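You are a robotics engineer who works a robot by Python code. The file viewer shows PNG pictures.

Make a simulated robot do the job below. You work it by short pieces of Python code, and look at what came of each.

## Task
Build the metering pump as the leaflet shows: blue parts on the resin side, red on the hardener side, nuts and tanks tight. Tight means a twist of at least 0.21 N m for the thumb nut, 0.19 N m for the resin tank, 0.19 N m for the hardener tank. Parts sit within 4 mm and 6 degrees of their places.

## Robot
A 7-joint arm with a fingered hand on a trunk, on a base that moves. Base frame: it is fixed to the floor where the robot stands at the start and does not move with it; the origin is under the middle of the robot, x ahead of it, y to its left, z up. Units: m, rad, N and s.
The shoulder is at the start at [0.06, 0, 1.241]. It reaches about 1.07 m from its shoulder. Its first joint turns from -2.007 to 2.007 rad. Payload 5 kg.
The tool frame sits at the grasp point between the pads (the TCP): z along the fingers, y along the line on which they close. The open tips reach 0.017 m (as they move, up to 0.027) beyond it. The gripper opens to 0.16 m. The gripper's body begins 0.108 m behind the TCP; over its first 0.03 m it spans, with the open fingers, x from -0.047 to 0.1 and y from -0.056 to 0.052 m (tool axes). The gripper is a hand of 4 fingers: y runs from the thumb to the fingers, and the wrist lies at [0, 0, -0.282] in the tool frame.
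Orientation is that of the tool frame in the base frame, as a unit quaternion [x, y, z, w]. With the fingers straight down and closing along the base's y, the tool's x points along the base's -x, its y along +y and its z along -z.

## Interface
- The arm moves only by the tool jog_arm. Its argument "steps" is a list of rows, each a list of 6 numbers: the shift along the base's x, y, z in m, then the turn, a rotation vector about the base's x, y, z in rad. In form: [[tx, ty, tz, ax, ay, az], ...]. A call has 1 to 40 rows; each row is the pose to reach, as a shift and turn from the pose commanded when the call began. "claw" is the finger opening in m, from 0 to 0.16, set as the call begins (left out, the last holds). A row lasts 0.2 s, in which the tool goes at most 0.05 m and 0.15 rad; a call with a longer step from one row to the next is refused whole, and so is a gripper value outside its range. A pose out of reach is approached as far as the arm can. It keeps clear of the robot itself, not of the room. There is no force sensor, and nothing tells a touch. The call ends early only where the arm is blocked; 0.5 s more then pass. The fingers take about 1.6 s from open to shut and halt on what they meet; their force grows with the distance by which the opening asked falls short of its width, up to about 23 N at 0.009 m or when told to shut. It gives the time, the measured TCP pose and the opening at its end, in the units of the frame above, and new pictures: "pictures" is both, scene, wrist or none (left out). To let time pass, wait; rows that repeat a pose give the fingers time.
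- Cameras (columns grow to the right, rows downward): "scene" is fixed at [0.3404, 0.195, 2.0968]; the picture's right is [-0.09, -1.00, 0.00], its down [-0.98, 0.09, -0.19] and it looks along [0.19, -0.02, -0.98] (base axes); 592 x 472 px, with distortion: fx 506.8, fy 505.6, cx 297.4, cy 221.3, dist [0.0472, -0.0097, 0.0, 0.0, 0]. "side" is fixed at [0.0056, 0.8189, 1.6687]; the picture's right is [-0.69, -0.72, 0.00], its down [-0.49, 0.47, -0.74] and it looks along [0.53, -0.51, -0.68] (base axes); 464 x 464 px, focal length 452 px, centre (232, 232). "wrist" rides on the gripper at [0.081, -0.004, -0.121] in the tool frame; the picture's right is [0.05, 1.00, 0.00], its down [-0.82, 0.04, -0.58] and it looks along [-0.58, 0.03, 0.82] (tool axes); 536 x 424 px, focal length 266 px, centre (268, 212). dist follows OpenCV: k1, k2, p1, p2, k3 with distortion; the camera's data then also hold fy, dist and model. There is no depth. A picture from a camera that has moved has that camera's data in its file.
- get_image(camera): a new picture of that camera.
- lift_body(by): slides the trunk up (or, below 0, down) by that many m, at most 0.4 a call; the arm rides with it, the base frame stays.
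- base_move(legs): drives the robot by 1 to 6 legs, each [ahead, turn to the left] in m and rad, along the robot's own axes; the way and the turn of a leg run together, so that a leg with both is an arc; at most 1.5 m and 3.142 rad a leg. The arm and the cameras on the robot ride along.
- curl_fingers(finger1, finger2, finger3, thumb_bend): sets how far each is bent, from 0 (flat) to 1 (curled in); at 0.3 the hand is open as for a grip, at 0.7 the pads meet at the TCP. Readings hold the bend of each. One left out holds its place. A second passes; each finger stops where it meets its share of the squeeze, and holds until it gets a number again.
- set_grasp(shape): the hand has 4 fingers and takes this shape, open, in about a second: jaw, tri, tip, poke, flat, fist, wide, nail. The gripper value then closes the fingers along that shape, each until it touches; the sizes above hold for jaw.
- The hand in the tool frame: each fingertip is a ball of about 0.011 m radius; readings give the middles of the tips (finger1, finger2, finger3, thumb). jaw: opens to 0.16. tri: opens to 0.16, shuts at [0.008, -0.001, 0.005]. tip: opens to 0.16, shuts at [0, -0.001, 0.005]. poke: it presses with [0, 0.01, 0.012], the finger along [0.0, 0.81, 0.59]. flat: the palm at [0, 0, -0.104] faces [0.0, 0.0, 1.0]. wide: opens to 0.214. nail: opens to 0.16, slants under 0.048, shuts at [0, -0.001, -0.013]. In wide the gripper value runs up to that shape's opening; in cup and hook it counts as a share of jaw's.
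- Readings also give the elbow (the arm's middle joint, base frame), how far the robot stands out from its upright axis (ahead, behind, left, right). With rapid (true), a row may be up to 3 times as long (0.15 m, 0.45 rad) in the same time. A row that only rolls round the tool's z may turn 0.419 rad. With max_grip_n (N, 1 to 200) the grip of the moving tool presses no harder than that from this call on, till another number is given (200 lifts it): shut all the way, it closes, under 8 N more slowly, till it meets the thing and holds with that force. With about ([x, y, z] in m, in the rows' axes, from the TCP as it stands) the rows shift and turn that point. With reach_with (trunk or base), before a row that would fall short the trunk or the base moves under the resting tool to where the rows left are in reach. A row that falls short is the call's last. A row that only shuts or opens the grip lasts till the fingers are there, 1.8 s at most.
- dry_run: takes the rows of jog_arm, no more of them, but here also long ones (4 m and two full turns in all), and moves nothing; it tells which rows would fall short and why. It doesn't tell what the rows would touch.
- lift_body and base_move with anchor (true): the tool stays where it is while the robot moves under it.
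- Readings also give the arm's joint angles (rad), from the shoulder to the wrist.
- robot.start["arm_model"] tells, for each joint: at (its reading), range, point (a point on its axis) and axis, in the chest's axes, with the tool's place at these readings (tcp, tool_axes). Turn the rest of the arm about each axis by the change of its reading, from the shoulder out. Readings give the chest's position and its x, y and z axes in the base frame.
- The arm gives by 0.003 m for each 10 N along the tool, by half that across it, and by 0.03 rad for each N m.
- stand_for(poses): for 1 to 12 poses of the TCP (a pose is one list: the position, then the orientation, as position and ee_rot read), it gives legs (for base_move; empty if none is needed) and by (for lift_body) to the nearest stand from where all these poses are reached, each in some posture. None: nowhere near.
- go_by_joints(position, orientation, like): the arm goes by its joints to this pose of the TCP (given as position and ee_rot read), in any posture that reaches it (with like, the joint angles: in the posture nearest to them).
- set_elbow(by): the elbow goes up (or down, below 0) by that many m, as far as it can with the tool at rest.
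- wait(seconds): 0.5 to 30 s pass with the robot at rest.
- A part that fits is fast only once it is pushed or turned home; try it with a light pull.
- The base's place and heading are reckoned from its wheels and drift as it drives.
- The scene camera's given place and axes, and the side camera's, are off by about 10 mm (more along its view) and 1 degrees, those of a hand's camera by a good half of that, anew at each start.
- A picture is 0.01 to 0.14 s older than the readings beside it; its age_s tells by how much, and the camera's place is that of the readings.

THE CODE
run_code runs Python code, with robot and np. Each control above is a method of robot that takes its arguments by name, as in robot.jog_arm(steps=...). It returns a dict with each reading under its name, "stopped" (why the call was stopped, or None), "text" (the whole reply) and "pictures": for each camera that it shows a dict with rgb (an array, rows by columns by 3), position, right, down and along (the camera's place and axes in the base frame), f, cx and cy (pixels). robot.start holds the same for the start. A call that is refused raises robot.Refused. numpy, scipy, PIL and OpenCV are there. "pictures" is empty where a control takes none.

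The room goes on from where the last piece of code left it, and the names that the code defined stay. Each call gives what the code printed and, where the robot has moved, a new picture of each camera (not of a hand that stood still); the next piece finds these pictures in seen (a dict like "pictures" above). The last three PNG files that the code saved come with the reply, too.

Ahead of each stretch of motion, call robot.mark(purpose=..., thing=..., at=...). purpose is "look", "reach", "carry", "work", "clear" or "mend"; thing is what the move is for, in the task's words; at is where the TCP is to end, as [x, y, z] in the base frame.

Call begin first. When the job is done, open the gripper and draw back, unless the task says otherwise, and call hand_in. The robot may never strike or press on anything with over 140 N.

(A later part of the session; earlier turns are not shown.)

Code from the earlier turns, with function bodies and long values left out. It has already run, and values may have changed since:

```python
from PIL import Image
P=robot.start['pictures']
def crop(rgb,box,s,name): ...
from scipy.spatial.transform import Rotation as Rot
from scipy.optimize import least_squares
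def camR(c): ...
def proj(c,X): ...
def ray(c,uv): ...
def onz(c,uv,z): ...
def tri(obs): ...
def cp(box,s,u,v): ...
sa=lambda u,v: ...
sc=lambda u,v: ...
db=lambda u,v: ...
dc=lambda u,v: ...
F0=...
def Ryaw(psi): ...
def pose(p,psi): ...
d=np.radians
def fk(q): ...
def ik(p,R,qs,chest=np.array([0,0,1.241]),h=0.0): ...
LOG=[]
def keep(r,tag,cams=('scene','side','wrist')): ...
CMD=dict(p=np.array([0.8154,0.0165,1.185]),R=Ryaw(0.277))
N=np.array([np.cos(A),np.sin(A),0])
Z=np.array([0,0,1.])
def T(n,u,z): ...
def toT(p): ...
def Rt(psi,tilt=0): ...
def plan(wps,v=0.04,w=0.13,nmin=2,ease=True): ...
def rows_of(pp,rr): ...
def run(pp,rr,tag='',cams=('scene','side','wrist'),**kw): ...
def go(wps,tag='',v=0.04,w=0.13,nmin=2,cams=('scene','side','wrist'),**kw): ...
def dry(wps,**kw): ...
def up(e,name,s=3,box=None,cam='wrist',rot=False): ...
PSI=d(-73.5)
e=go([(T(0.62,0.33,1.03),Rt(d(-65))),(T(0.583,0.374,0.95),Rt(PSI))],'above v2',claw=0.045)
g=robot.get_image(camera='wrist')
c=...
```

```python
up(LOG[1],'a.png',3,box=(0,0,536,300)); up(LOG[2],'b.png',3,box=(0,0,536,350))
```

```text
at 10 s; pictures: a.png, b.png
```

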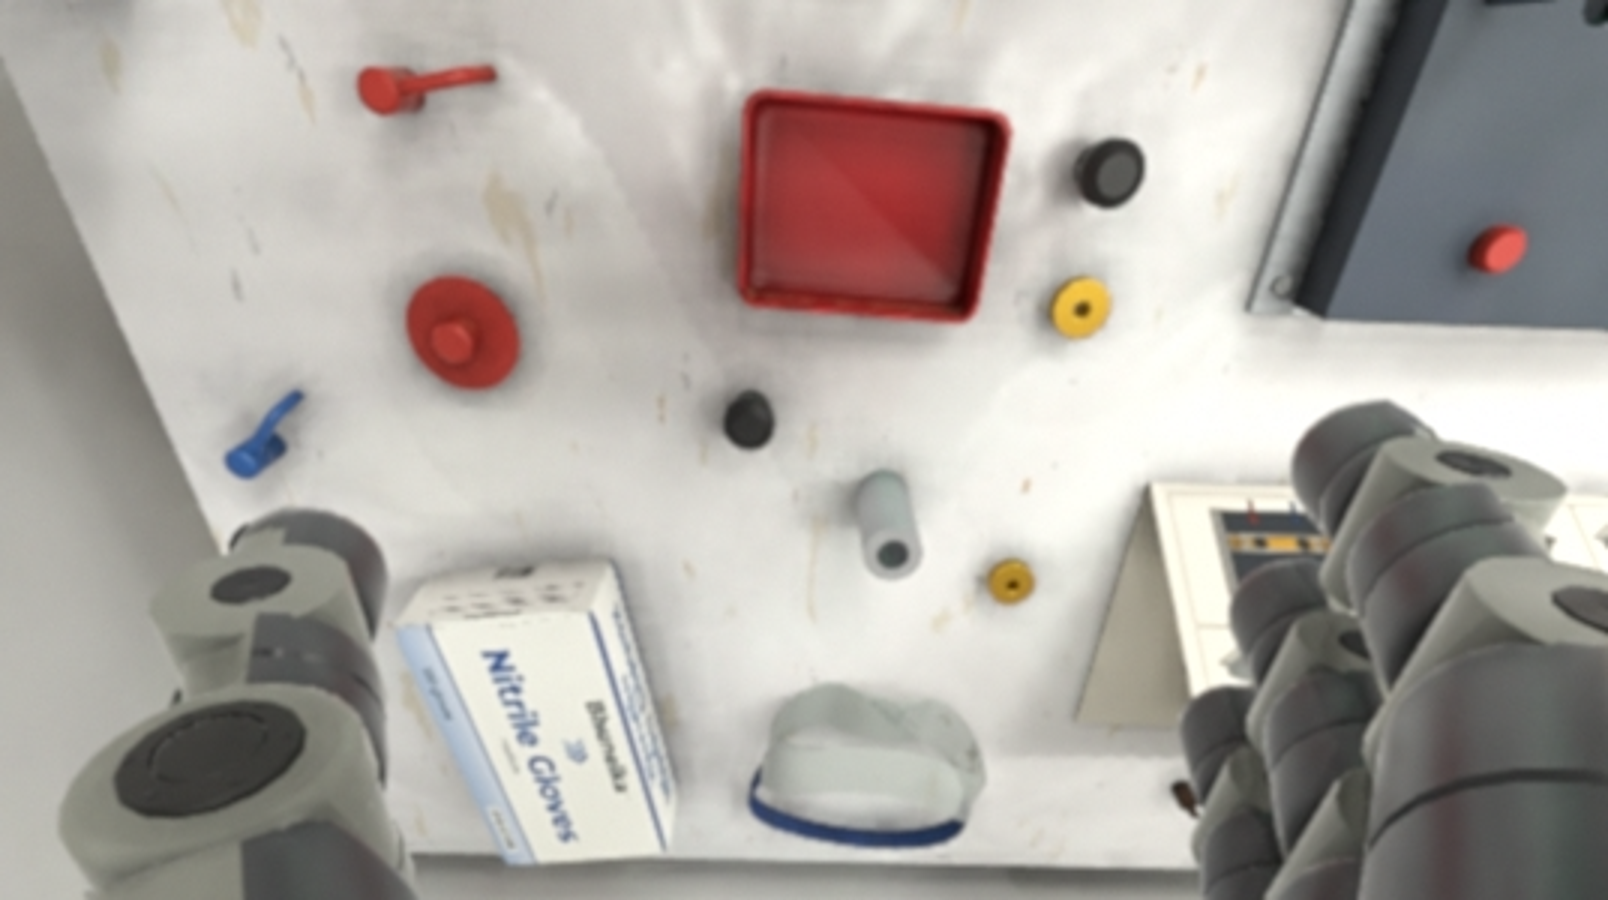

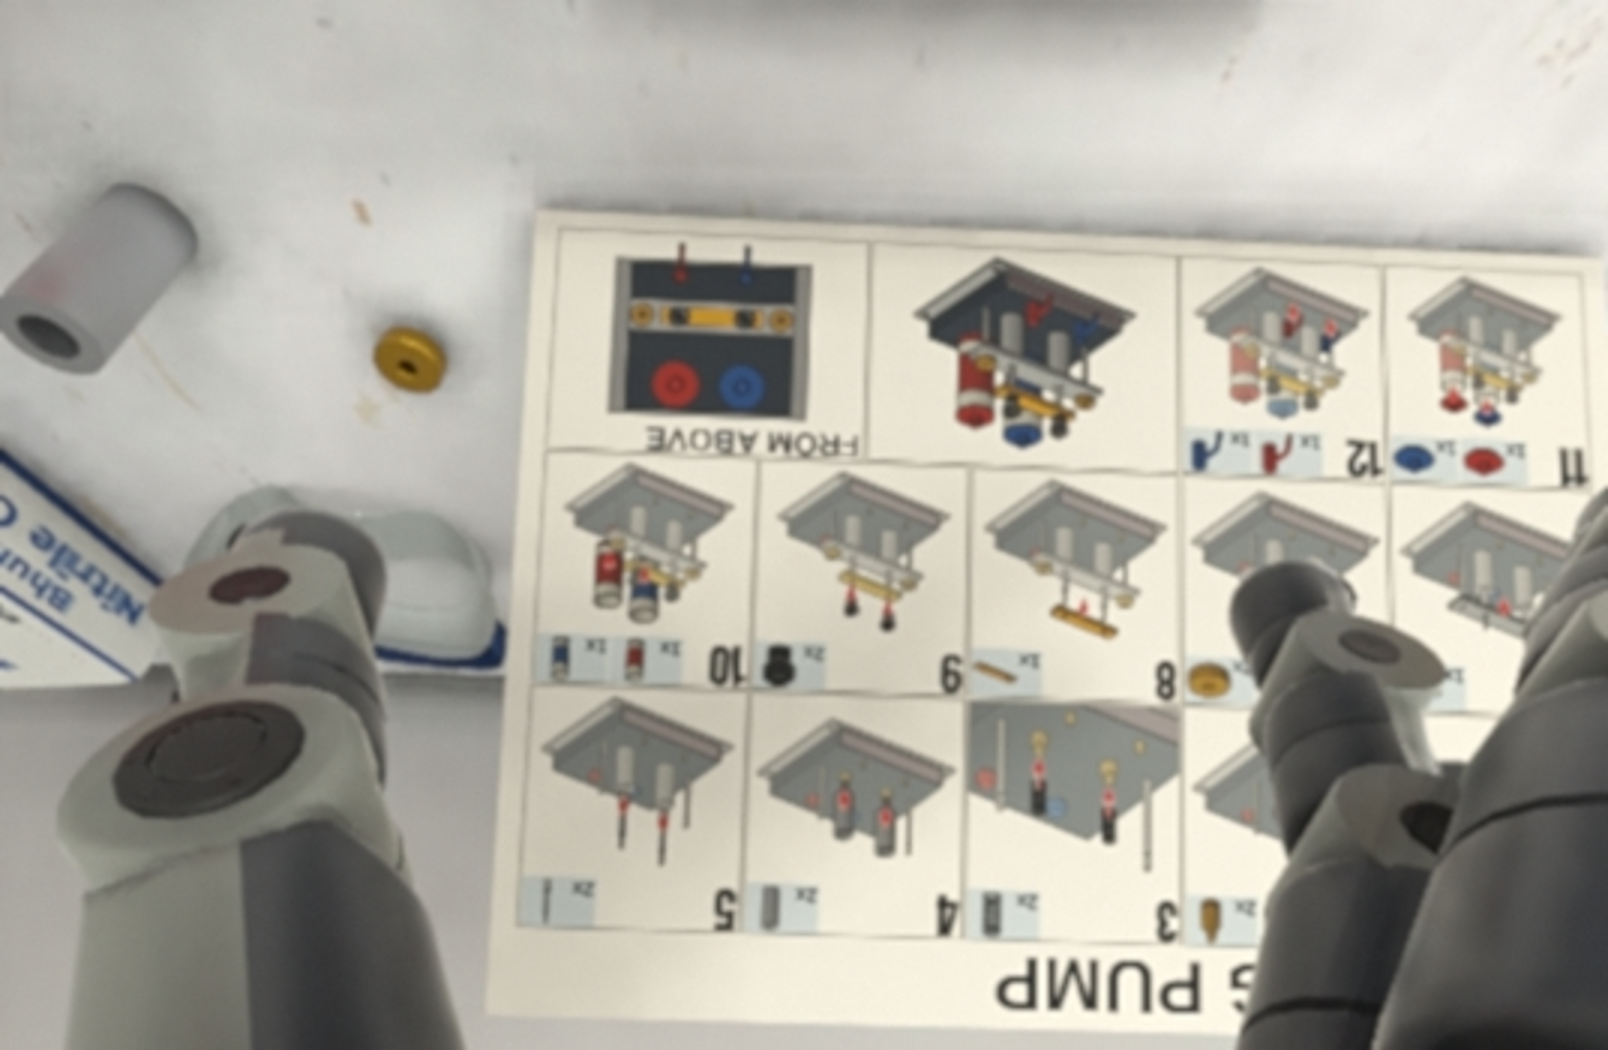

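```python
w3=lambda u,v:cp((0,0),3,u,v)
OBS={} # (view,name)->uv ; view: 'scene','side' or LOG index
for k,(a,b) in F0.items():
    if k in('kn1','kn2'): continue
    OBS[('scene',k)]=a;OBS[('side',k)]=b
def addo(i,dct,f=w3):
    for k,uv in dct.items(): OBS[(i,k)]=f(*uv)
addo(1,dict(spoR=(380,91),lidR=(451,344),spoB=(243,463),cyl1=(892,554),nut1=(1012,584),nut2=(1082,309),studR=(1503,250),cBR=(1324,318),lfR=(1149,483),st1=(1026,486),kn2=(1115,174),kn1=(749,428)))
addo(2,dict(cyl1=(48,336),nut1=(407,367),lfR=(537,210),st1=(361,211)))
addo(3,dict(holeB=(728,370),holeR=(629,553),studB=(940,507),studR=(821,661),rodBtop=(791,328),rodRtop=(517,808),nipB=(575,297),nipR=(490,505),cBL=(1119,401),cBR=(816,765),cFL=(614,57),cFR=(414,590),nut2=(719,856),nut1=(945,948),cyl1=(806,1080),lfR=(924,835),st1=(865,898),lidR=(554,1114),kn2=(616,843),kn1=(685,1042)))
addo(4,dict(holeB=(1021,976),holeR=(982,1086),nipB=(883,1009),nipR=(863,1116),cFL=(848,860),cFR=(817,1145),br3=(1109,218),br4=(1061,433),yk2=(744,178),v2=(792,474),card2=(1236,533),card3=(641,509)))
OBS[('scene','st1')]=sa(156,441);OBS[('side','st1')]=db(283,703)
OBS[('scene','lfR')]=np.array([256.6,109.3])
OBS[('scene','kn1')]=sa(488,374);OBS[('scene','kn2')]=sa(277,707)
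HE0p=np.array([0.081,-0.004,-0.121])
HE0R=Rot.from_matrix(np.array([camR(x['pics']['wrist'])@Rot.from_quat(x['quat']).as_matrix() for x in LOG]).transpose(0,2,1)).mean() # cam->tool
HE0p=np.mean([Rot.from_quat(x['quat']).inv().apply(x['pics']['wrist']['position']-x['pos']) for x in LOG],axis=0)*0.3+0.7*HE0p
print(HE0p,HE0R.as_matrix().T)
def toolpose(x):
    R1=Rot.from_quat(x['quat']);p1=x['pos']
    if 'wrist' not in x['pics']: return p1,R1
    c=x['pics']['wrist'];R2=Rot.from_matrix(camR(c).T)*HE0R.inv();R=Rot.concatenate([R1,R2]).mean()
    p2=c['position']-R.apply(HE0p)
    return (p1+p2)/2,R
CAL=dict(scene=np.zeros(6),side=np.zeros(6),he=np.zeros(6),dv={})
def fixcam(name,dx=None):
    dx=CAL[name] if dx is None else dx
    c={k:v for k,v in P[name].items() if k!='rgb'};M=(Rot.from_rotvec(dx[3:]).as_matrix()@camR(c).T).T
    c.update(position=c['position']+dx[:3],right=M[0],down=M[1],along=M[2]);return c
def wcam_of(p,R,he=None):
    he=CAL['he'] if he is None else he
    M=(R*Rot.from_rotvec(he[3:])*HE0R).as_matrix().T
    return dict(position=p+R.apply(HE0p+he[:3]),right=M[0],down=M[1],along=M[2],f=266.,cx=268.+PP[0],cy=212.+PP[1])
PP=np.array([-0.5,-0.5])
def tpose(i,dv=None):
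    x=LOG[i]
    if 'tp' not in x: x['tp']=toolpose(x)
    p,R=x['tp'];dv=CAL['dv'].get(i,np.zeros(6)) if dv is None else dv
    return p+dv[:3],Rot.from_rotvec(dv[3:])*R
def wcam(i,he=None,dv=None): return wcam_of(*tpose(i,dv),he)
PTS={}
LEVEL=[['holeB','holeR','cBL','cBR','cFL','cFR'],['card1','card2','card3','card4'],['br1','br2','br3','br4'],['yk1','yk2'],['nut1','nut2'],['cyl1','cyl2'],['rodBtop','rodRtop'],['studB','studR'],['nipB','nipR'],['p1','p2'],['sp1','sp2'],['v1','v2']]
def BA(verbose=True,sig=dict(scene=0.35,side=0.4,w=0.45)):
    names=sorted({k for v,k in OBS if sum(1 for vv,kk in OBS if kk==k)>=2});views=sorted({v for v,k in OBS if isinstance(v,int)})
    def cam0(v): return fixcam(v) if isinstance(v,str) else wcam(v)
    X0=[PTS[k] if k in PTS else tri([(cam0(v),uv) for (v,kk),uv in OBS.items() if kk==k])[0] for k in names]
    x0=np.r_[CAL['scene'],CAL['side'],CAL['he'],np.concatenate([CAL['dv'].get(v,np.zeros(6)) for v in views]),np.ravel(X0)]
    nv=len(views);idx={k:i for i,k in enumerate(names)}
    byv={v:[(idx[k],uv,k) for (vv,k),uv in OBS.items() if vv==v and k in idx] for v in ['scene','side']+views}
    def f(x,rep=False):
        X=x[18+6*nv:].reshape(-1,3);res=[]
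        for v,l in byv.items():
            c=fixcam(v,x[:6]) if v=='scene' else fixcam(v,x[6:12]) if v=='side' else wcam(v,x[12:18],x[18+6*views.index(v):24+6*views.index(v)])
            er=np.atleast_2d(proj(c,X[[a for a,_,_ in l]]))-np.array([b for _,b,_ in l])
            res.append(er.ravel()/sig.get(v,sig['w']))
            if rep: print(v,'rms',np.sqrt((er**2).mean()).round(2),[(l[j][2],er[j].round(1).tolist()) for j in range(len(l)) if np.abs(er[j]).max()>0.9])
        pr=np.r_[[0.012]*3,[0.017]*3]
        res+= [x[:6]/pr,x[6:12]/pr,x[12:18]/np.r_[[0.004]*3,[0.01]*3],x[18:18+6*nv]/np.tile(np.r_[[0.0005]*3,[0.0015]*3],nv)]
        for g in LEVEL:
            z=X[[idx[k] for k in g if k in idx],2]
            if len(z)>1: res.append((z-z.mean())/0.0003)
        return np.concatenate(res)
    s=least_squares(f,x0,loss='soft_l1',f_scale=2,x_scale=0.001);x=s.x
    CAL.update(scene=x[:6],side=x[6:12],he=x[12:18]);CAL['dv'].update({v:x[18+6*i:24+6*i] for i,v in enumerate(views)})
    PTS.update({k:x[18+6*nv:].reshape(-1,3)[i] for k,i in idx.items()})
    sd=np.sqrt(np.diag(np.linalg.inv(s.jac.T@s.jac)))
    if verbose:
        f(x,True);print('scene',x[:6],'\nside',x[6:12],'\nhe',x[12:18],'+-',sd[12:18])
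        for v in views: print(v,CAL['dv'][v])
        for k,i in idx.items(): print(k,PTS[k],'T',toT(PTS[k]),'+-',(1000*sd[18+6*nv+3*i:21+6*nv+3*i]).round(1))
BA()
```

```text
[ 0.081  -0.004  -0.1209] [[ 0.0516  0.9987 -0.0015]
 [-0.8156  0.0413 -0.5772]
 [-0.5763  0.031   0.8166]]
scene rms 0.26 [('cFL', [-1.0, -0.5]), ('cFR', [0.0, -1.3])]
side rms 0.2 []
1 rms 0.18 []
2 rms 0.15 []
3 rms 0.21 []
4 rms 0.21 []
scene [-0.0007 -0.0018  0.0051 -0.0041  0.0128 -0.0004] 
side [-0.0003 -0.0029 -0.002   0.0099 -0.001  -0.0059] 
he [-0.0016 -0.0022  0.0029  0.0019 -0.0008 -0.0017] +- [0.0014 0.0014 0.0029 0.0027 0.0022 0.003 ]
1 [-0.      0.0001  0.      0.0003  0.0003 -0.0002]
2 [ 0.0001  0.     -0.      0.0002 -0.0002  0.0002]
3 [-0.0002 -0.0001  0.0002 -0.0002  0.0001  0.0003]
4 [ 0.0001  0.0001 -0.0002 -0.0001  0.0004 -0.0001]
br1 [0.4491 0.7172 0.8829] T [0.6343 0.5601 0.8829] +- [1.5 1.7 3.2]
br2 [0.4632 0.6733 0.8828] T [0.6353 0.514  0.8828] +- [1.5 1.6 3.2]
br3 [0.489  0.5935 0.8829] T [0.6374 0.4302 0.8829] +- [1.3 1.3 3.2]
br4 [0.503  0.5497 0.8829] T [0.6384 0.3842 0.8829] +- [1.3 1.3 3.2]
cBL [0.6907 0.4596 0.8961] T [0.7928 0.2445 0.8961] +- [1.  1.  3.1]
cBR [0.7519 0.2603 0.8961] T [0.7949 0.0361 0.8961] +- [1.2 1.2 3.1]
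cFL [0.5055 0.402  0.8959] T [0.5988 0.2419 0.8959] +- [1.3 1.4 3.1]
cFR [0.5665 0.204  0.8961] T [0.6012 0.0347 0.8961] +- [1.7 1.6 3.1]
card1 [0.5033 0.764  0.862 ] T [0.6996 0.5896 0.862 ] +- [1.4 1.7 3.2]
card2 [0.5747 0.535  0.8619] T [0.703  0.3497 0.8619] +- [1.2 1.2 3.2]
card3 [0.412  0.4854 0.8619] T [0.5329 0.3484 0.8619] +- [1.5 1.6 3.2]
card4 [0.3416 0.7141 0.8619] T [0.5304 0.5877 0.8619] +- [1.7 2.  3.2]
cyl1 [0.9243 0.1007 0.9315] T [ 0.9148 -0.166   0.9315] +- [1.4 1.5 3.4]
cyl2 [0.64   0.0343 0.9315] T [ 0.6234 -0.1489  0.9315] +- [2.  1.8 3.4]
holeB [0.59   0.3638 0.8963] T [0.669  0.1812 0.8963] +- [1.2 1.2 3.1]
holeR [0.6148 0.2832 0.8962] T [0.6699 0.0969 0.8962] +- [1.4 1.3 3.1]
kn1 [0.8995 0.0108 0.8862] T [ 0.8655 -0.2451  0.8862] +- [1.7 1.7 3.6]
kn2 [0.7316 0.1341 0.8862] T [ 0.7395 -0.0792  0.8862] +- [1.5 1.4 3.4]
lfR [0.8638 0.2479 0.8609] T [ 0.8986 -0.0076  0.8609] +- [1.3 1.2 3.3]
lidB [ 0.6557 -0.2055  0.8858] T [ 0.5704 -0.3833  0.8858] +- [2.7 2.6 4.4]
lidR [ 0.9067 -0.1451  0.8842] T [ 0.8282 -0.3967  0.8842] +- [2.1 2.1 3.8]
nipB [0.5395 0.3481 0.9105] T [0.6161 0.1806 0.9105] +- [1.4 1.3 3.1]
nipR [0.5639 0.2682 0.9102] T [0.6168 0.097  0.9102] +- [1.5 1.5 3.1]
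nut1 [0.9494 0.1991 0.8716] T [ 0.9669 -0.0788  0.8716] +- [1.3 1.3 3.3]
nut2 [0.7888 0.1553 0.8716] T [ 0.8004 -0.0752  0.8716] +- [1.4 1.3 3.3]
p1 [0.6161 0.6381 0.9647] T [0.772  0.4369 0.9647] +- [1.3 1.2 3.2]
p2 [0.6309 0.5861 0.9647] T [0.7714 0.3828 0.9647] +- [1.3 1.2 3.2]
rodBtop [0.5767 0.4077 0.9964] T [0.6688 0.2271 0.9964] +- [1.2 1.2 3.1]
rodRtop [0.6282 0.2393 0.9964] T [0.6703 0.0511 0.9964] +- [1.5 1.5 3.1]
sp1 [0.4845 0.7254 0.901 ] T [0.6705 0.5579 0.901 ] +- [1.5 1.6 3.3]
sp2 [0.4992 0.6782 0.9011] T [0.6713 0.5085 0.9011] +- [1.4 1.5 3.3]
spoB [ 1.009  -0.2479  0.8886] T [ 0.897  -0.5243  0.8886] +- [2.9 3.  4.8]
spoR [ 0.8067 -0.1818  0.8885] T [ 0.7219 -0.4034  0.8885] +- [2.2 2.3 4.2]
st1 [0.8907 0.1814 0.8568] T [ 0.9056 -0.079   0.8568] +- [1.4 1.3 3.4]
studB [0.6766 0.3897 0.9066] T [0.7594 0.1815 0.9066] +- [1.1 1.1 3.2]
studR [0.7009 0.3096 0.9066] T [0.76   0.0978 0.9066] +- [1.2 1.1 3.2]
tankB [ 0.7917 -0.3212  0.9797] T [ 0.6679 -0.5328  0.9797] +- [2.9 3.  4.5]
tankR [ 0.6081 -0.0616  0.9795] T [ 0.5655 -0.2318  0.9795] +- [2.4 2.2 3.8]
v1 [0.5411 0.5556 0.8951] T [0.6766 0.379  0.8951] +- [1.3 1.4 3.3]
v2 [0.4443 0.5234 0.8952] T [0.5746 0.3756 0.8952] +- [1.4 1.5 3.2]
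yk1 [0.3959 0.6569 0.8863] T [0.5661 0.5175 0.8863] +- [1.6 1.8 3.3]
yk2 [0.4162 0.5755 0.8863] T [0.5625 0.4336 0.8863] +- [1.4 1.5 3.3]
at 10 s; pictures: none, as the robot has not moved
```

```python
from PIL import ImageDraw
def toolcam(he=None): return wcam_of(np.zeros(3),Rot.identity(),he)
def sphere_outline(c,C,r,n=60):
    v=C-c['position'];D=np.linalg.norm(v);v/=D;a=np.cross(v,c['down']);a/=np.linalg.norm(a);b=np.cross(v,a)
    t=np.linspace(0,2*np.pi,n);rr=r*np.sqrt(1-(r/D)**2)
    return C-v*r*r/D+rr*(np.outer(np.cos(t),a)+np.outer(np.sin(t),b))
def circ(C,r,n=48,ax=None):
    t=np.linspace(0,2*np.pi,n)
    if ax is None: return np.array(C)+r*np.c_[np.cos(t),np.sin(t),0*t]
    a=np.cross(ax,[0.3,0.9,0.1]);a/=np.linalg.norm(a);b=np.cross(ax,a);return np.array(C)+r*(np.outer(np.cos(t),a)+np.outer(np.sin(t),b))
def overlay(rgb,c,curves,box,s,name=None,gamma=1.0,pts=None):
    box=[int(round(b)) for b in box]
    if gamma!=1: rgb=(255*(rgb/255.)**gamma).astype(np.uint8)
    im=Image.fromarray(rgb).crop(box);im=im.resize((im.width*s,im.height*s),Image.BICUBIC);dr=ImageDraw.Draw(im)
    cols=['lime','magenta','cyan','yellow','red','orange']
    for j,cv in enumerate(curves):
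        uv=(np.atleast_2d(proj(c,cv))+0.5-box[:2])*s
        for a in uv: dr.ellipse([a[0]-1,a[1]-1,a[0]+1,a[1]+1],fill=cols[j%6])
    if pts is not None:
        for a in (np.array(pts)+0.5-box[:2])*s: dr.ellipse([a[0]-1.2,a[1]-1.2,a[0]+1.2,a[1]+1.2],fill='red')
    if name: im.save(name)
    return im
def tile(ims,name,nc=None):
    nc=nc or len(ims);w=max(i.width for i in ims);h=max(i.height for i in ims);nr=-(-len(ims)//nc)
    o=Image.new('RGB',(w*nc,h*nr))
    for j,i in enumerate(ims): o.paste(i,(w*(j%nc),h*(j//nc)))
    o.save(name)
c=toolcam();ims=[]
for i,js in [(1,[0,1,2,3]),(3,[1,3]),(4,[1,3])]:
    for j in js:
        C=np.array(LOG[i]['r']['fingertips'][j]);uv=proj(c,C)
        ims.append(overlay(LOG[i]['pics']['wrist']['rgb'],c,[sphere_outline(c,C,0.011)],(uv[0]-35,uv[1]-35,uv[0]+35,uv[1]+35),6))
tile(ims,'a.png',4)
```

```text
at 10 s; pictures: a.png
```

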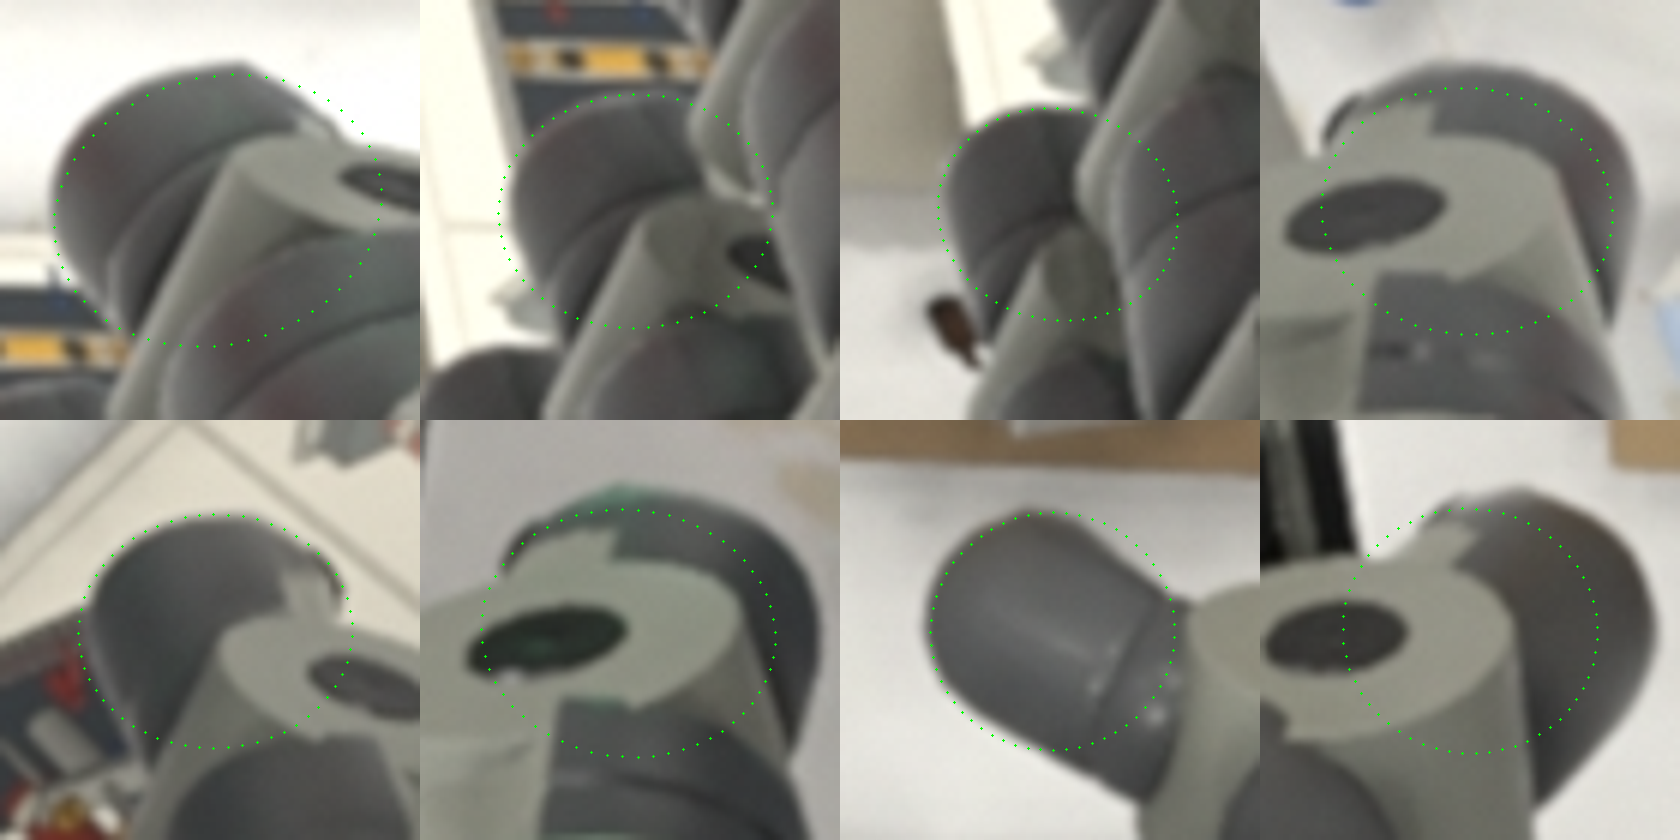

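```python
from scipy.ndimage import map_coordinates, gaussian_filter
def edge_find(rgb,uv,nrm,half=2.5,sign=0):
    s=np.arange(-half-1,half+1.01,0.25)
    pts=uv[:,None,:]+s[None,:,None]*nrm[:,None,:]
    im=rgb.astype(float)
    prof=np.stack([map_coordinates(gaussian_filter(im[...,k],0.5),[pts[...,1],pts[...,0]],order=3,mode='nearest') for k in range(3)],-1)
    dp=(prof[:,4:]-prof[:,:-4]);g=np.linalg.norm(dp,axis=2);ss=s[2:-2]
    if sign: g=g*(np.sign(dp.sum(2))==sign)
    j=np.clip(g.argmax(1),1,len(ss)-2);ii=np.arange(len(uv))
    a,b,c_=g[ii,j-1],g[ii,j],g[ii,j+1];off=np.clip(0.5*(a-c_)/(a-2*b+c_-1e-9),-1,1)
    ok=(j>1)&(j<len(ss)-2)
    return uv+(ss[j]+0.25*off)[:,None]*nrm,b*ok
def frame(ax):
    ax=np.array(ax,float);return ax/np.linalg.norm(ax)
def arc(c,C,r,a0,a1,n=16,ax=Z):
    """arc of a circle; angle 0 = toward the camera, degrees"""
    ax=frame(ax);v=c['position']-C;v=v-ax*(v@ax);v/=np.linalg.norm(v);b=np.cross(ax,v);t=np.radians(np.linspace(a0,a1,n))
    return C+r*(np.outer(np.cos(t),v)+np.outer(np.sin(t),b))
def sil(c,C0,C1,r,side,n=10,r1=None):
    ax=frame(np.array(C1)-C0);v=c['position']-C0;v=v-ax*(v@ax);D=np.linalg.norm(v);v/=D;b=np.cross(ax,v)
    ca=r/D;o=ca*v+side*np.sqrt(1-ca*ca)*b;t=np.linspace(0,1,n)[:,None];r1=r if r1 is None else r1
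    return (C0+r*o)*(1-t)+(C1+r1*o)*t
def efit(views,x0,model,prior=None,half=(3,2,1.5),gmin=8,show=None,s=8,gamma=1.0,pad=12,quiet=False):
    """views: [(rgb,cam)], model(x,cam,j)->list of 3D polylines"""
    x=np.array(x0,float);x0=x.copy()
    for h in half:
        tg=[]
        for j,(rgb,c) in enumerate(views):
            uvs=[];ns=[]
            for cv in model(x,c,j):
                uv=proj(c,cv);t=np.gradient(uv,axis=0);t/=np.linalg.norm(t,axis=1)[:,None]+1e-12;uvs.append(uv);ns.append(np.c_[t[:,1],-t[:,0]])
            uv=np.vstack(uvs);nr=np.vstack(ns);ep,g=edge_find(rgb,uv,nr,h);tg.append((ep,nr,(g>gmin)*1.0))
        def f(x):
            res=[(((np.vstack([proj(c,cv) for cv in model(x,c,j)])-tg[j][0])*tg[j][1]).sum(1))*tg[j][2]/0.3 for j,(rgb,c) in enumerate(views)]
            if prior is not None: res.append((x-x0)/np.array(prior))
            return np.concatenate(res)
        so=least_squares(f,x,loss='cauchy',f_scale=1.0,x_scale=0.001);x=so.x
    if not quiet: print('fit',x,'sd mm',(1000*np.sqrt(np.diag(np.linalg.pinv(so.jac.T@so.jac)))).round(2),'med px',(0.3*np.median(np.abs(so.fun[so.fun!=0]))).round(2))
    if show is not None:
        for j,(rgb,c) in enumerate(views):
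            cv=model(x,c,j);uv=np.vstack([proj(c,a) for a in cv]);lo=uv.min(0)-pad;hi=uv.max(0)+pad
            show.append(overlay(rgb,c,cv,(*lo,*hi),s,gamma=gamma))
    return x
def V(i): return (LOG[i]['pics']['wrist']['rgb'],wcam(i))
def VS(i,n): return (LOG[i]['pics'][n]['rgb'],fixcam(n))
ims=[]
for k in('holeB','holeR'):
    x=efit([V(3)],[*PTS[k][:2],0.008],lambda x,c,j:[arc(c,np.r_[x[:2],PTS[k][2]],x[2],0,345,24)],show=ims,gamma=0.5,s=10)
def mvalve(x,c,j):
    b=np.r_[x[:2],0.862];t=b+Z*x[3];tt=b+Z*0.0333
    return [arc(c,b,x[2],-70,70,8),sil(c,b+Z*.002,t,x[2],1,6),sil(c,b+Z*.002,t,x[2],-1,6),arc(c,t,x[2],-110,110,14),arc(c,tt,x[4],0,330,12)]
for k in('v2','v1'):
    x=efit([V(4)],[*PTS[k][:2],0.0075,0.02,0.0025],mvalve,show=ims,s=10)
tile(ims,'a.png',4)
```

```text
fit [0.5902 0.3635 0.0086] sd mm [0.11 0.1  0.08] med px 0.08
fit [0.6152 0.2829 0.0084] sd mm [0.14 0.14 0.1 ] med px 0.11
fit [0.444  0.5233 0.0076 0.0218 0.0026] sd mm [0.08 0.12 0.1  0.57 0.12] med px 0.24
fit [0.5421 0.5565 0.0072 0.0199 0.0026] sd mm [0.16 0.12 0.11 0.32 0.16] med px 0.39
at 10 s; pictures: none, as the robot has not moved
```

View /workdir/runs/start0/a.png

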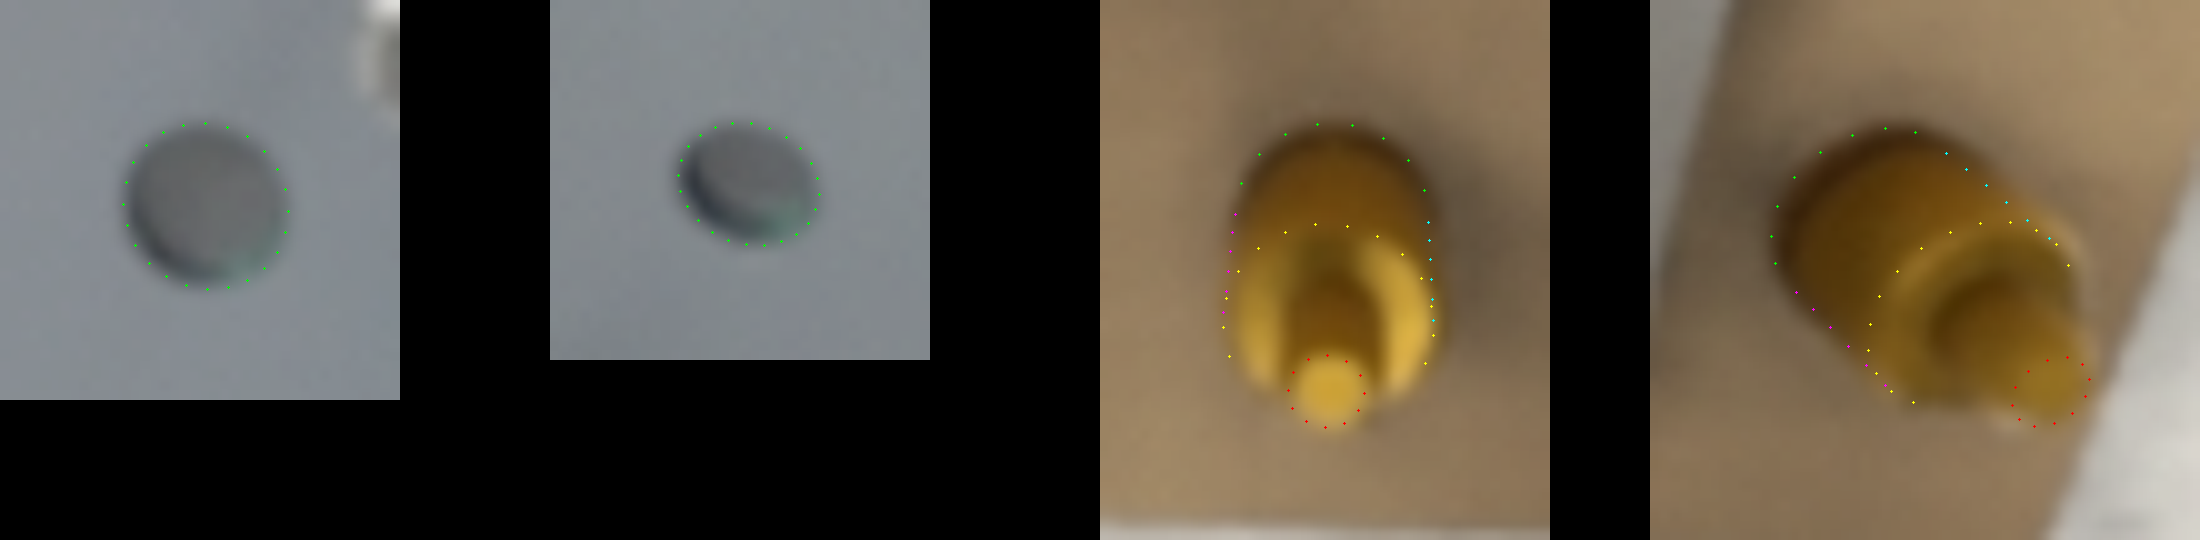

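```python
def tipw(i,j):
    p,R=tpose(i);return p+R.apply(LOG[i]['r']['fingertips'][j])
ims=[]
for i,n,js in [(4,'side',[1,3]),(4,'side',[0,2]),(3,'side',[0,1,2]),(3,'side',[3]),(2,'side',[0,1,2]),(1,'side',[0,1,2]),(1,'scene',[0,1,2]),(0,'scene',[0,1,2])]:
    rgb,c=VS(i,n);cv=[sphere_outline(c,tipw(i,j),0.013 if j==3 else 0.011,24) for j in js];m=np.vstack([proj(c,a) for a in cv]).mean(0)
    ims.append(overlay(rgb,c,cv,(m[0]-27,m[1]-27,m[0]+27,m[1]+27),8))
tile(ims,'a.png',4)
```

```text
at 10 s; pictures: a.png
```

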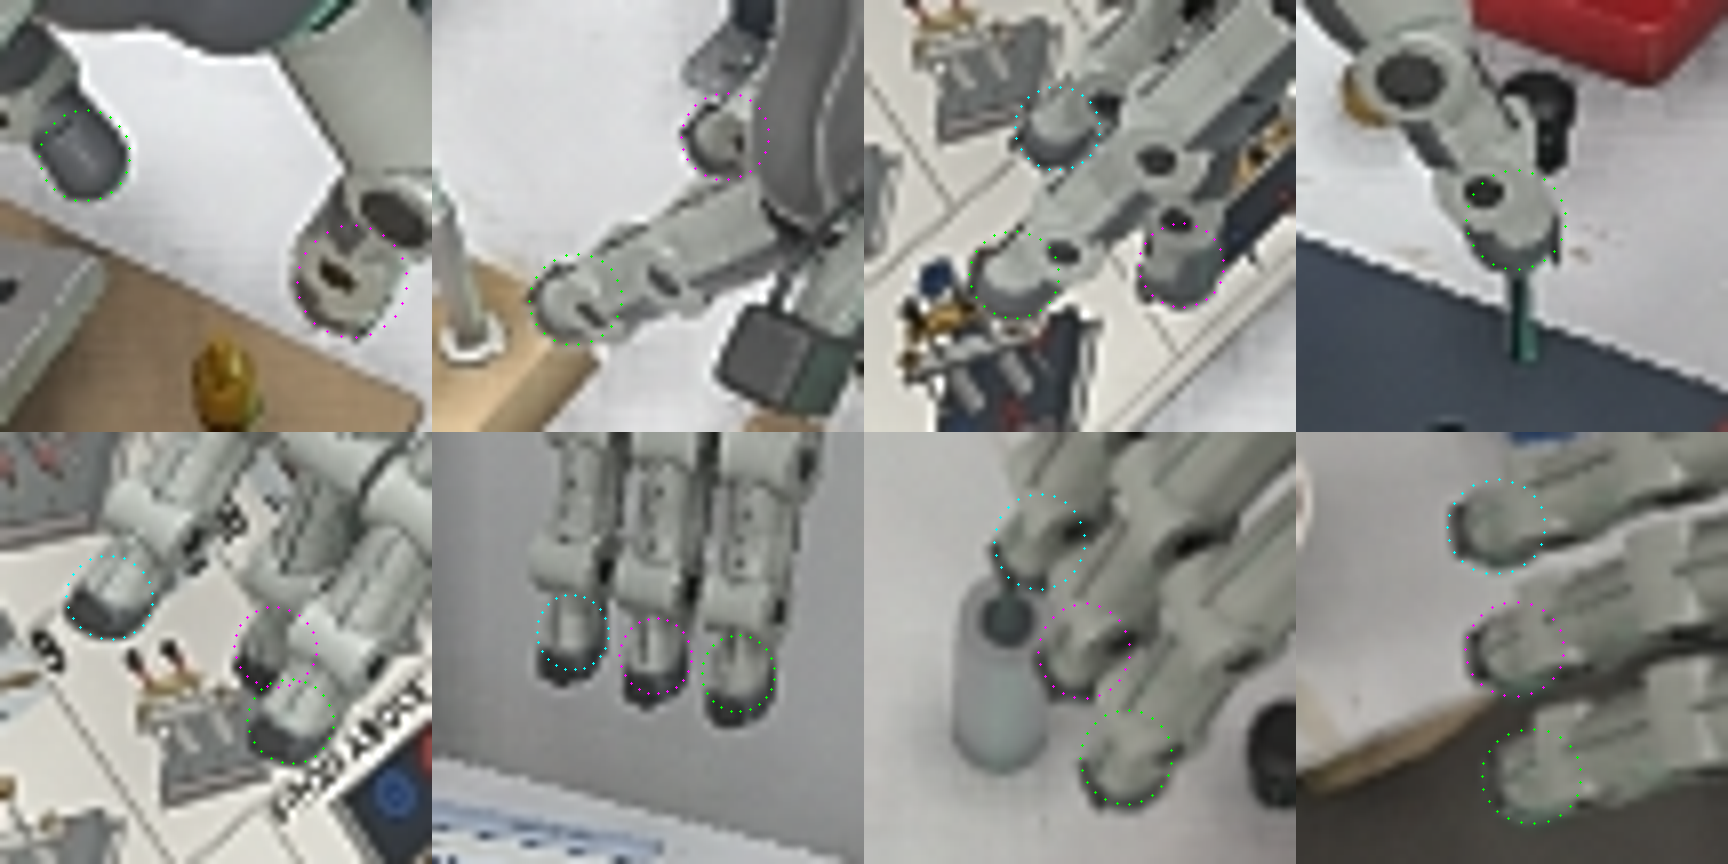

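```python
def mpose(e): 
    return tpose(len(LOG)-1) if e is LOG[-1] else e['tp']
def dev():
    p,R=tpose(len(LOG)-1);return p-CMD['p']
v2=np.array([0.4441,0.5233,0.862])
print(dev())
tgt=v2+Z*0.045+N*0.002
e=go([(tgt-dev(),None)],'near v2',claw=0.03,v=0.02)
print(tpose(len(LOG)-1)[0]-tgt,dev(),e['r']['fingertips'])
ims=[];x=efit([V(len(LOG)-1)],[*v2[:2],0.0075,0.021,0.0026],mvalve,show=ims,s=6,pad=60,prior=[1,1,1e-4,1e-3,1e-4]);tile(ims,'a.png')
```

```text
[-0.0027 -0.003  -0.0015]
# 5 near v2 pos [0.4481 0.5245 0.9063] w 0.0286 stopped None
   dev mm [-0.6 -2.3 -2.2] rot [ 0.0016 -0.0012  0.0014] q [-1.134, 0.668, -0.105, 2.002, -0.002, 0.553, 0.775] t 11.7
[ 0.0019  0.0017 -0.0003] [-0.0007 -0.0013 -0.0018] [[0.0302, 0.1217, -0.0128], [-0.0004, 0.0238, 0.0065], [-0.0297, 0.1219, -0.0134], [-0.0007, -0.0267, 0.0043]]
numpy/_core/fromnumeric.py:3860: RuntimeWarning: Mean of empty slice.
  return _methods._mean(a, axis=axis, dtype=dtype,
numpy/_core/_methods.py:144: RuntimeWarning: invalid value encountered in scalar divide
  ret = ret.dtype.type(ret / rcount)
fit [0.4441 0.5233 0.0075 0.021  0.0026] sd mm [1000.  1000.     0.1    1.     0.1] med px nan
at 12 s; pictures: scene, wrist, side, a.png
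```

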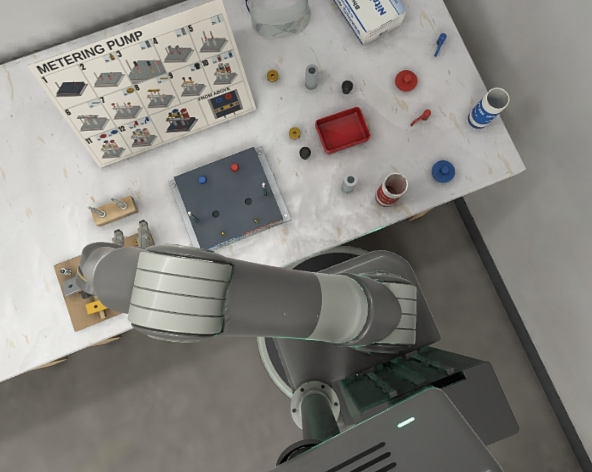

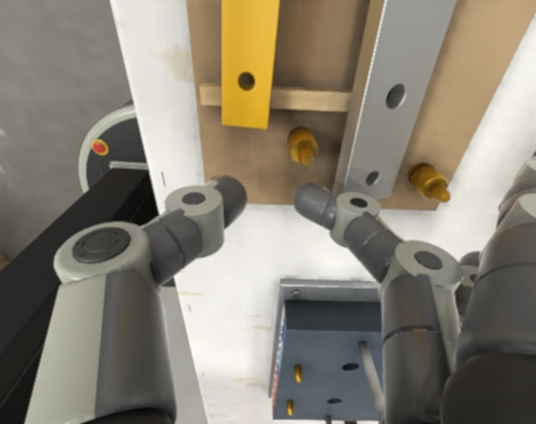

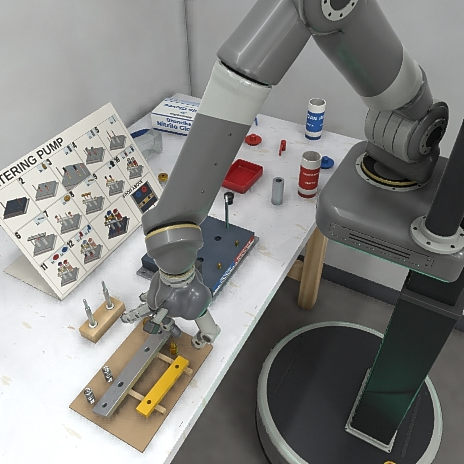

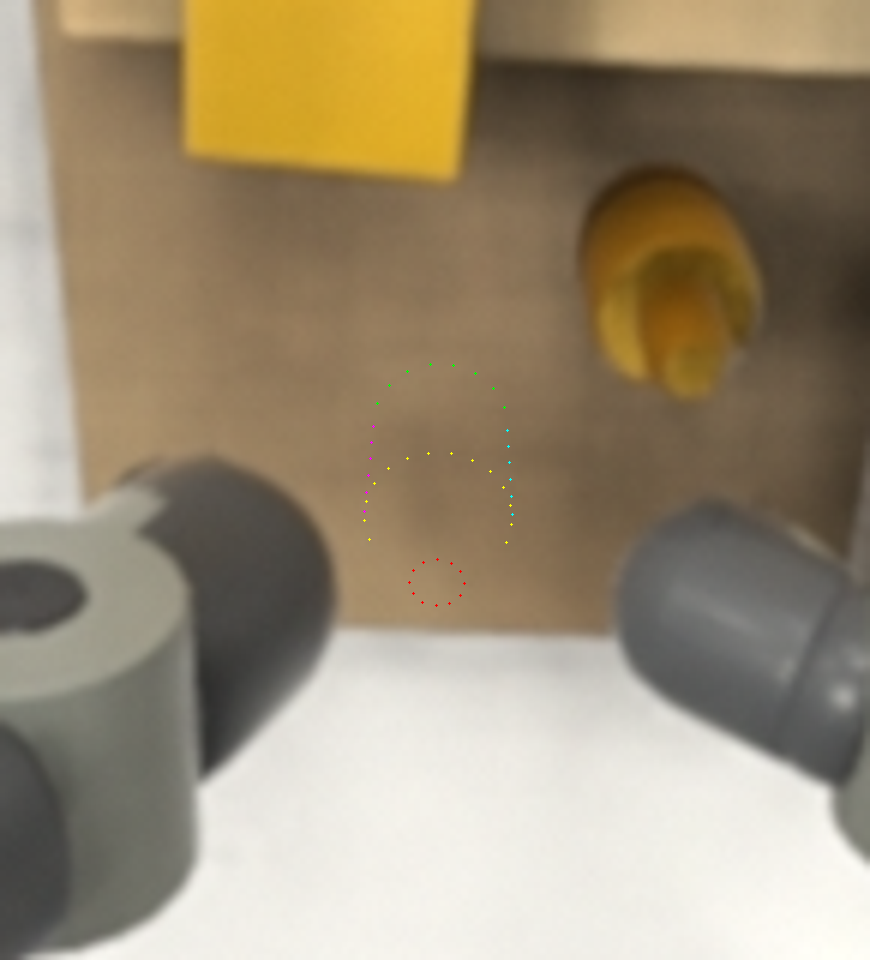

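```python
g={n:robot.get_image(camera=n)['pictures'][n] for n in('wrist','side')}
c=wcam(5)
names=['br3','br4','yk2','v1','v2','card2','card3','holeB','holeR','cFL']
a=overlay(g['wrist']['rgb'],c,[circ(PTS[k],0.003,16) for k in names],(130,20,500,420),3)
b=overlay(LOG[5]['pics']['wrist']['rgb'],c,[circ(PTS[k],0.003,16) for k in names],(200,100,400,260),4)
a.save('a.png');b.save('b.png')
tile([overlay(im,fixcam('side'),[circ(PTS[k],0.003,8) for k in names],(120,295,230,400),8) for im in (LOG[4]['pics']['side']['rgb'],g['side']['rgb'])],'c.png')
print(LOG[5]['r']['text'])
```

```text
clock: 11.7
position: [0.4481, 0.5245, 0.9063]
ee_rot: [0.598, 0.802, 0.001, 0.0]
width: 0.0286
shape: tip
bend: [0.02, 0.64, 0.02, 0.62]
fingertips: [[0.0302, 0.1217, -0.0128], [-0.0004, 0.0238, 0.0065], [-0.0297, 0.1219, -0.0134], [-0.0007, -0.0267, 0.0043]]
joint angles: [-1.134, 0.668, -0.105, 2.002, -0.002, 0.553, 0.775]
elbow: [0.3742, 0.3215, 1.5187]
joints allow a turn about the tool's z of: [3.142, -4.538]
trunk travel left (down, up): [-0.85, 0.14]
robot x, y, heading: [0.2707, 0.039, 0.275]
stands out: [0.441, 0.302, 0.526, 0.345]
chest position: [0.2712, 0.0387, 1.2409]
chest axes: [[0.9617, 0.2741, 0.0], [-0.2741, 0.9617, -0.0002], [0.0, 0.0002, 1.0]]
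at 12 s; pictures: a.png, b.png, c.png
```

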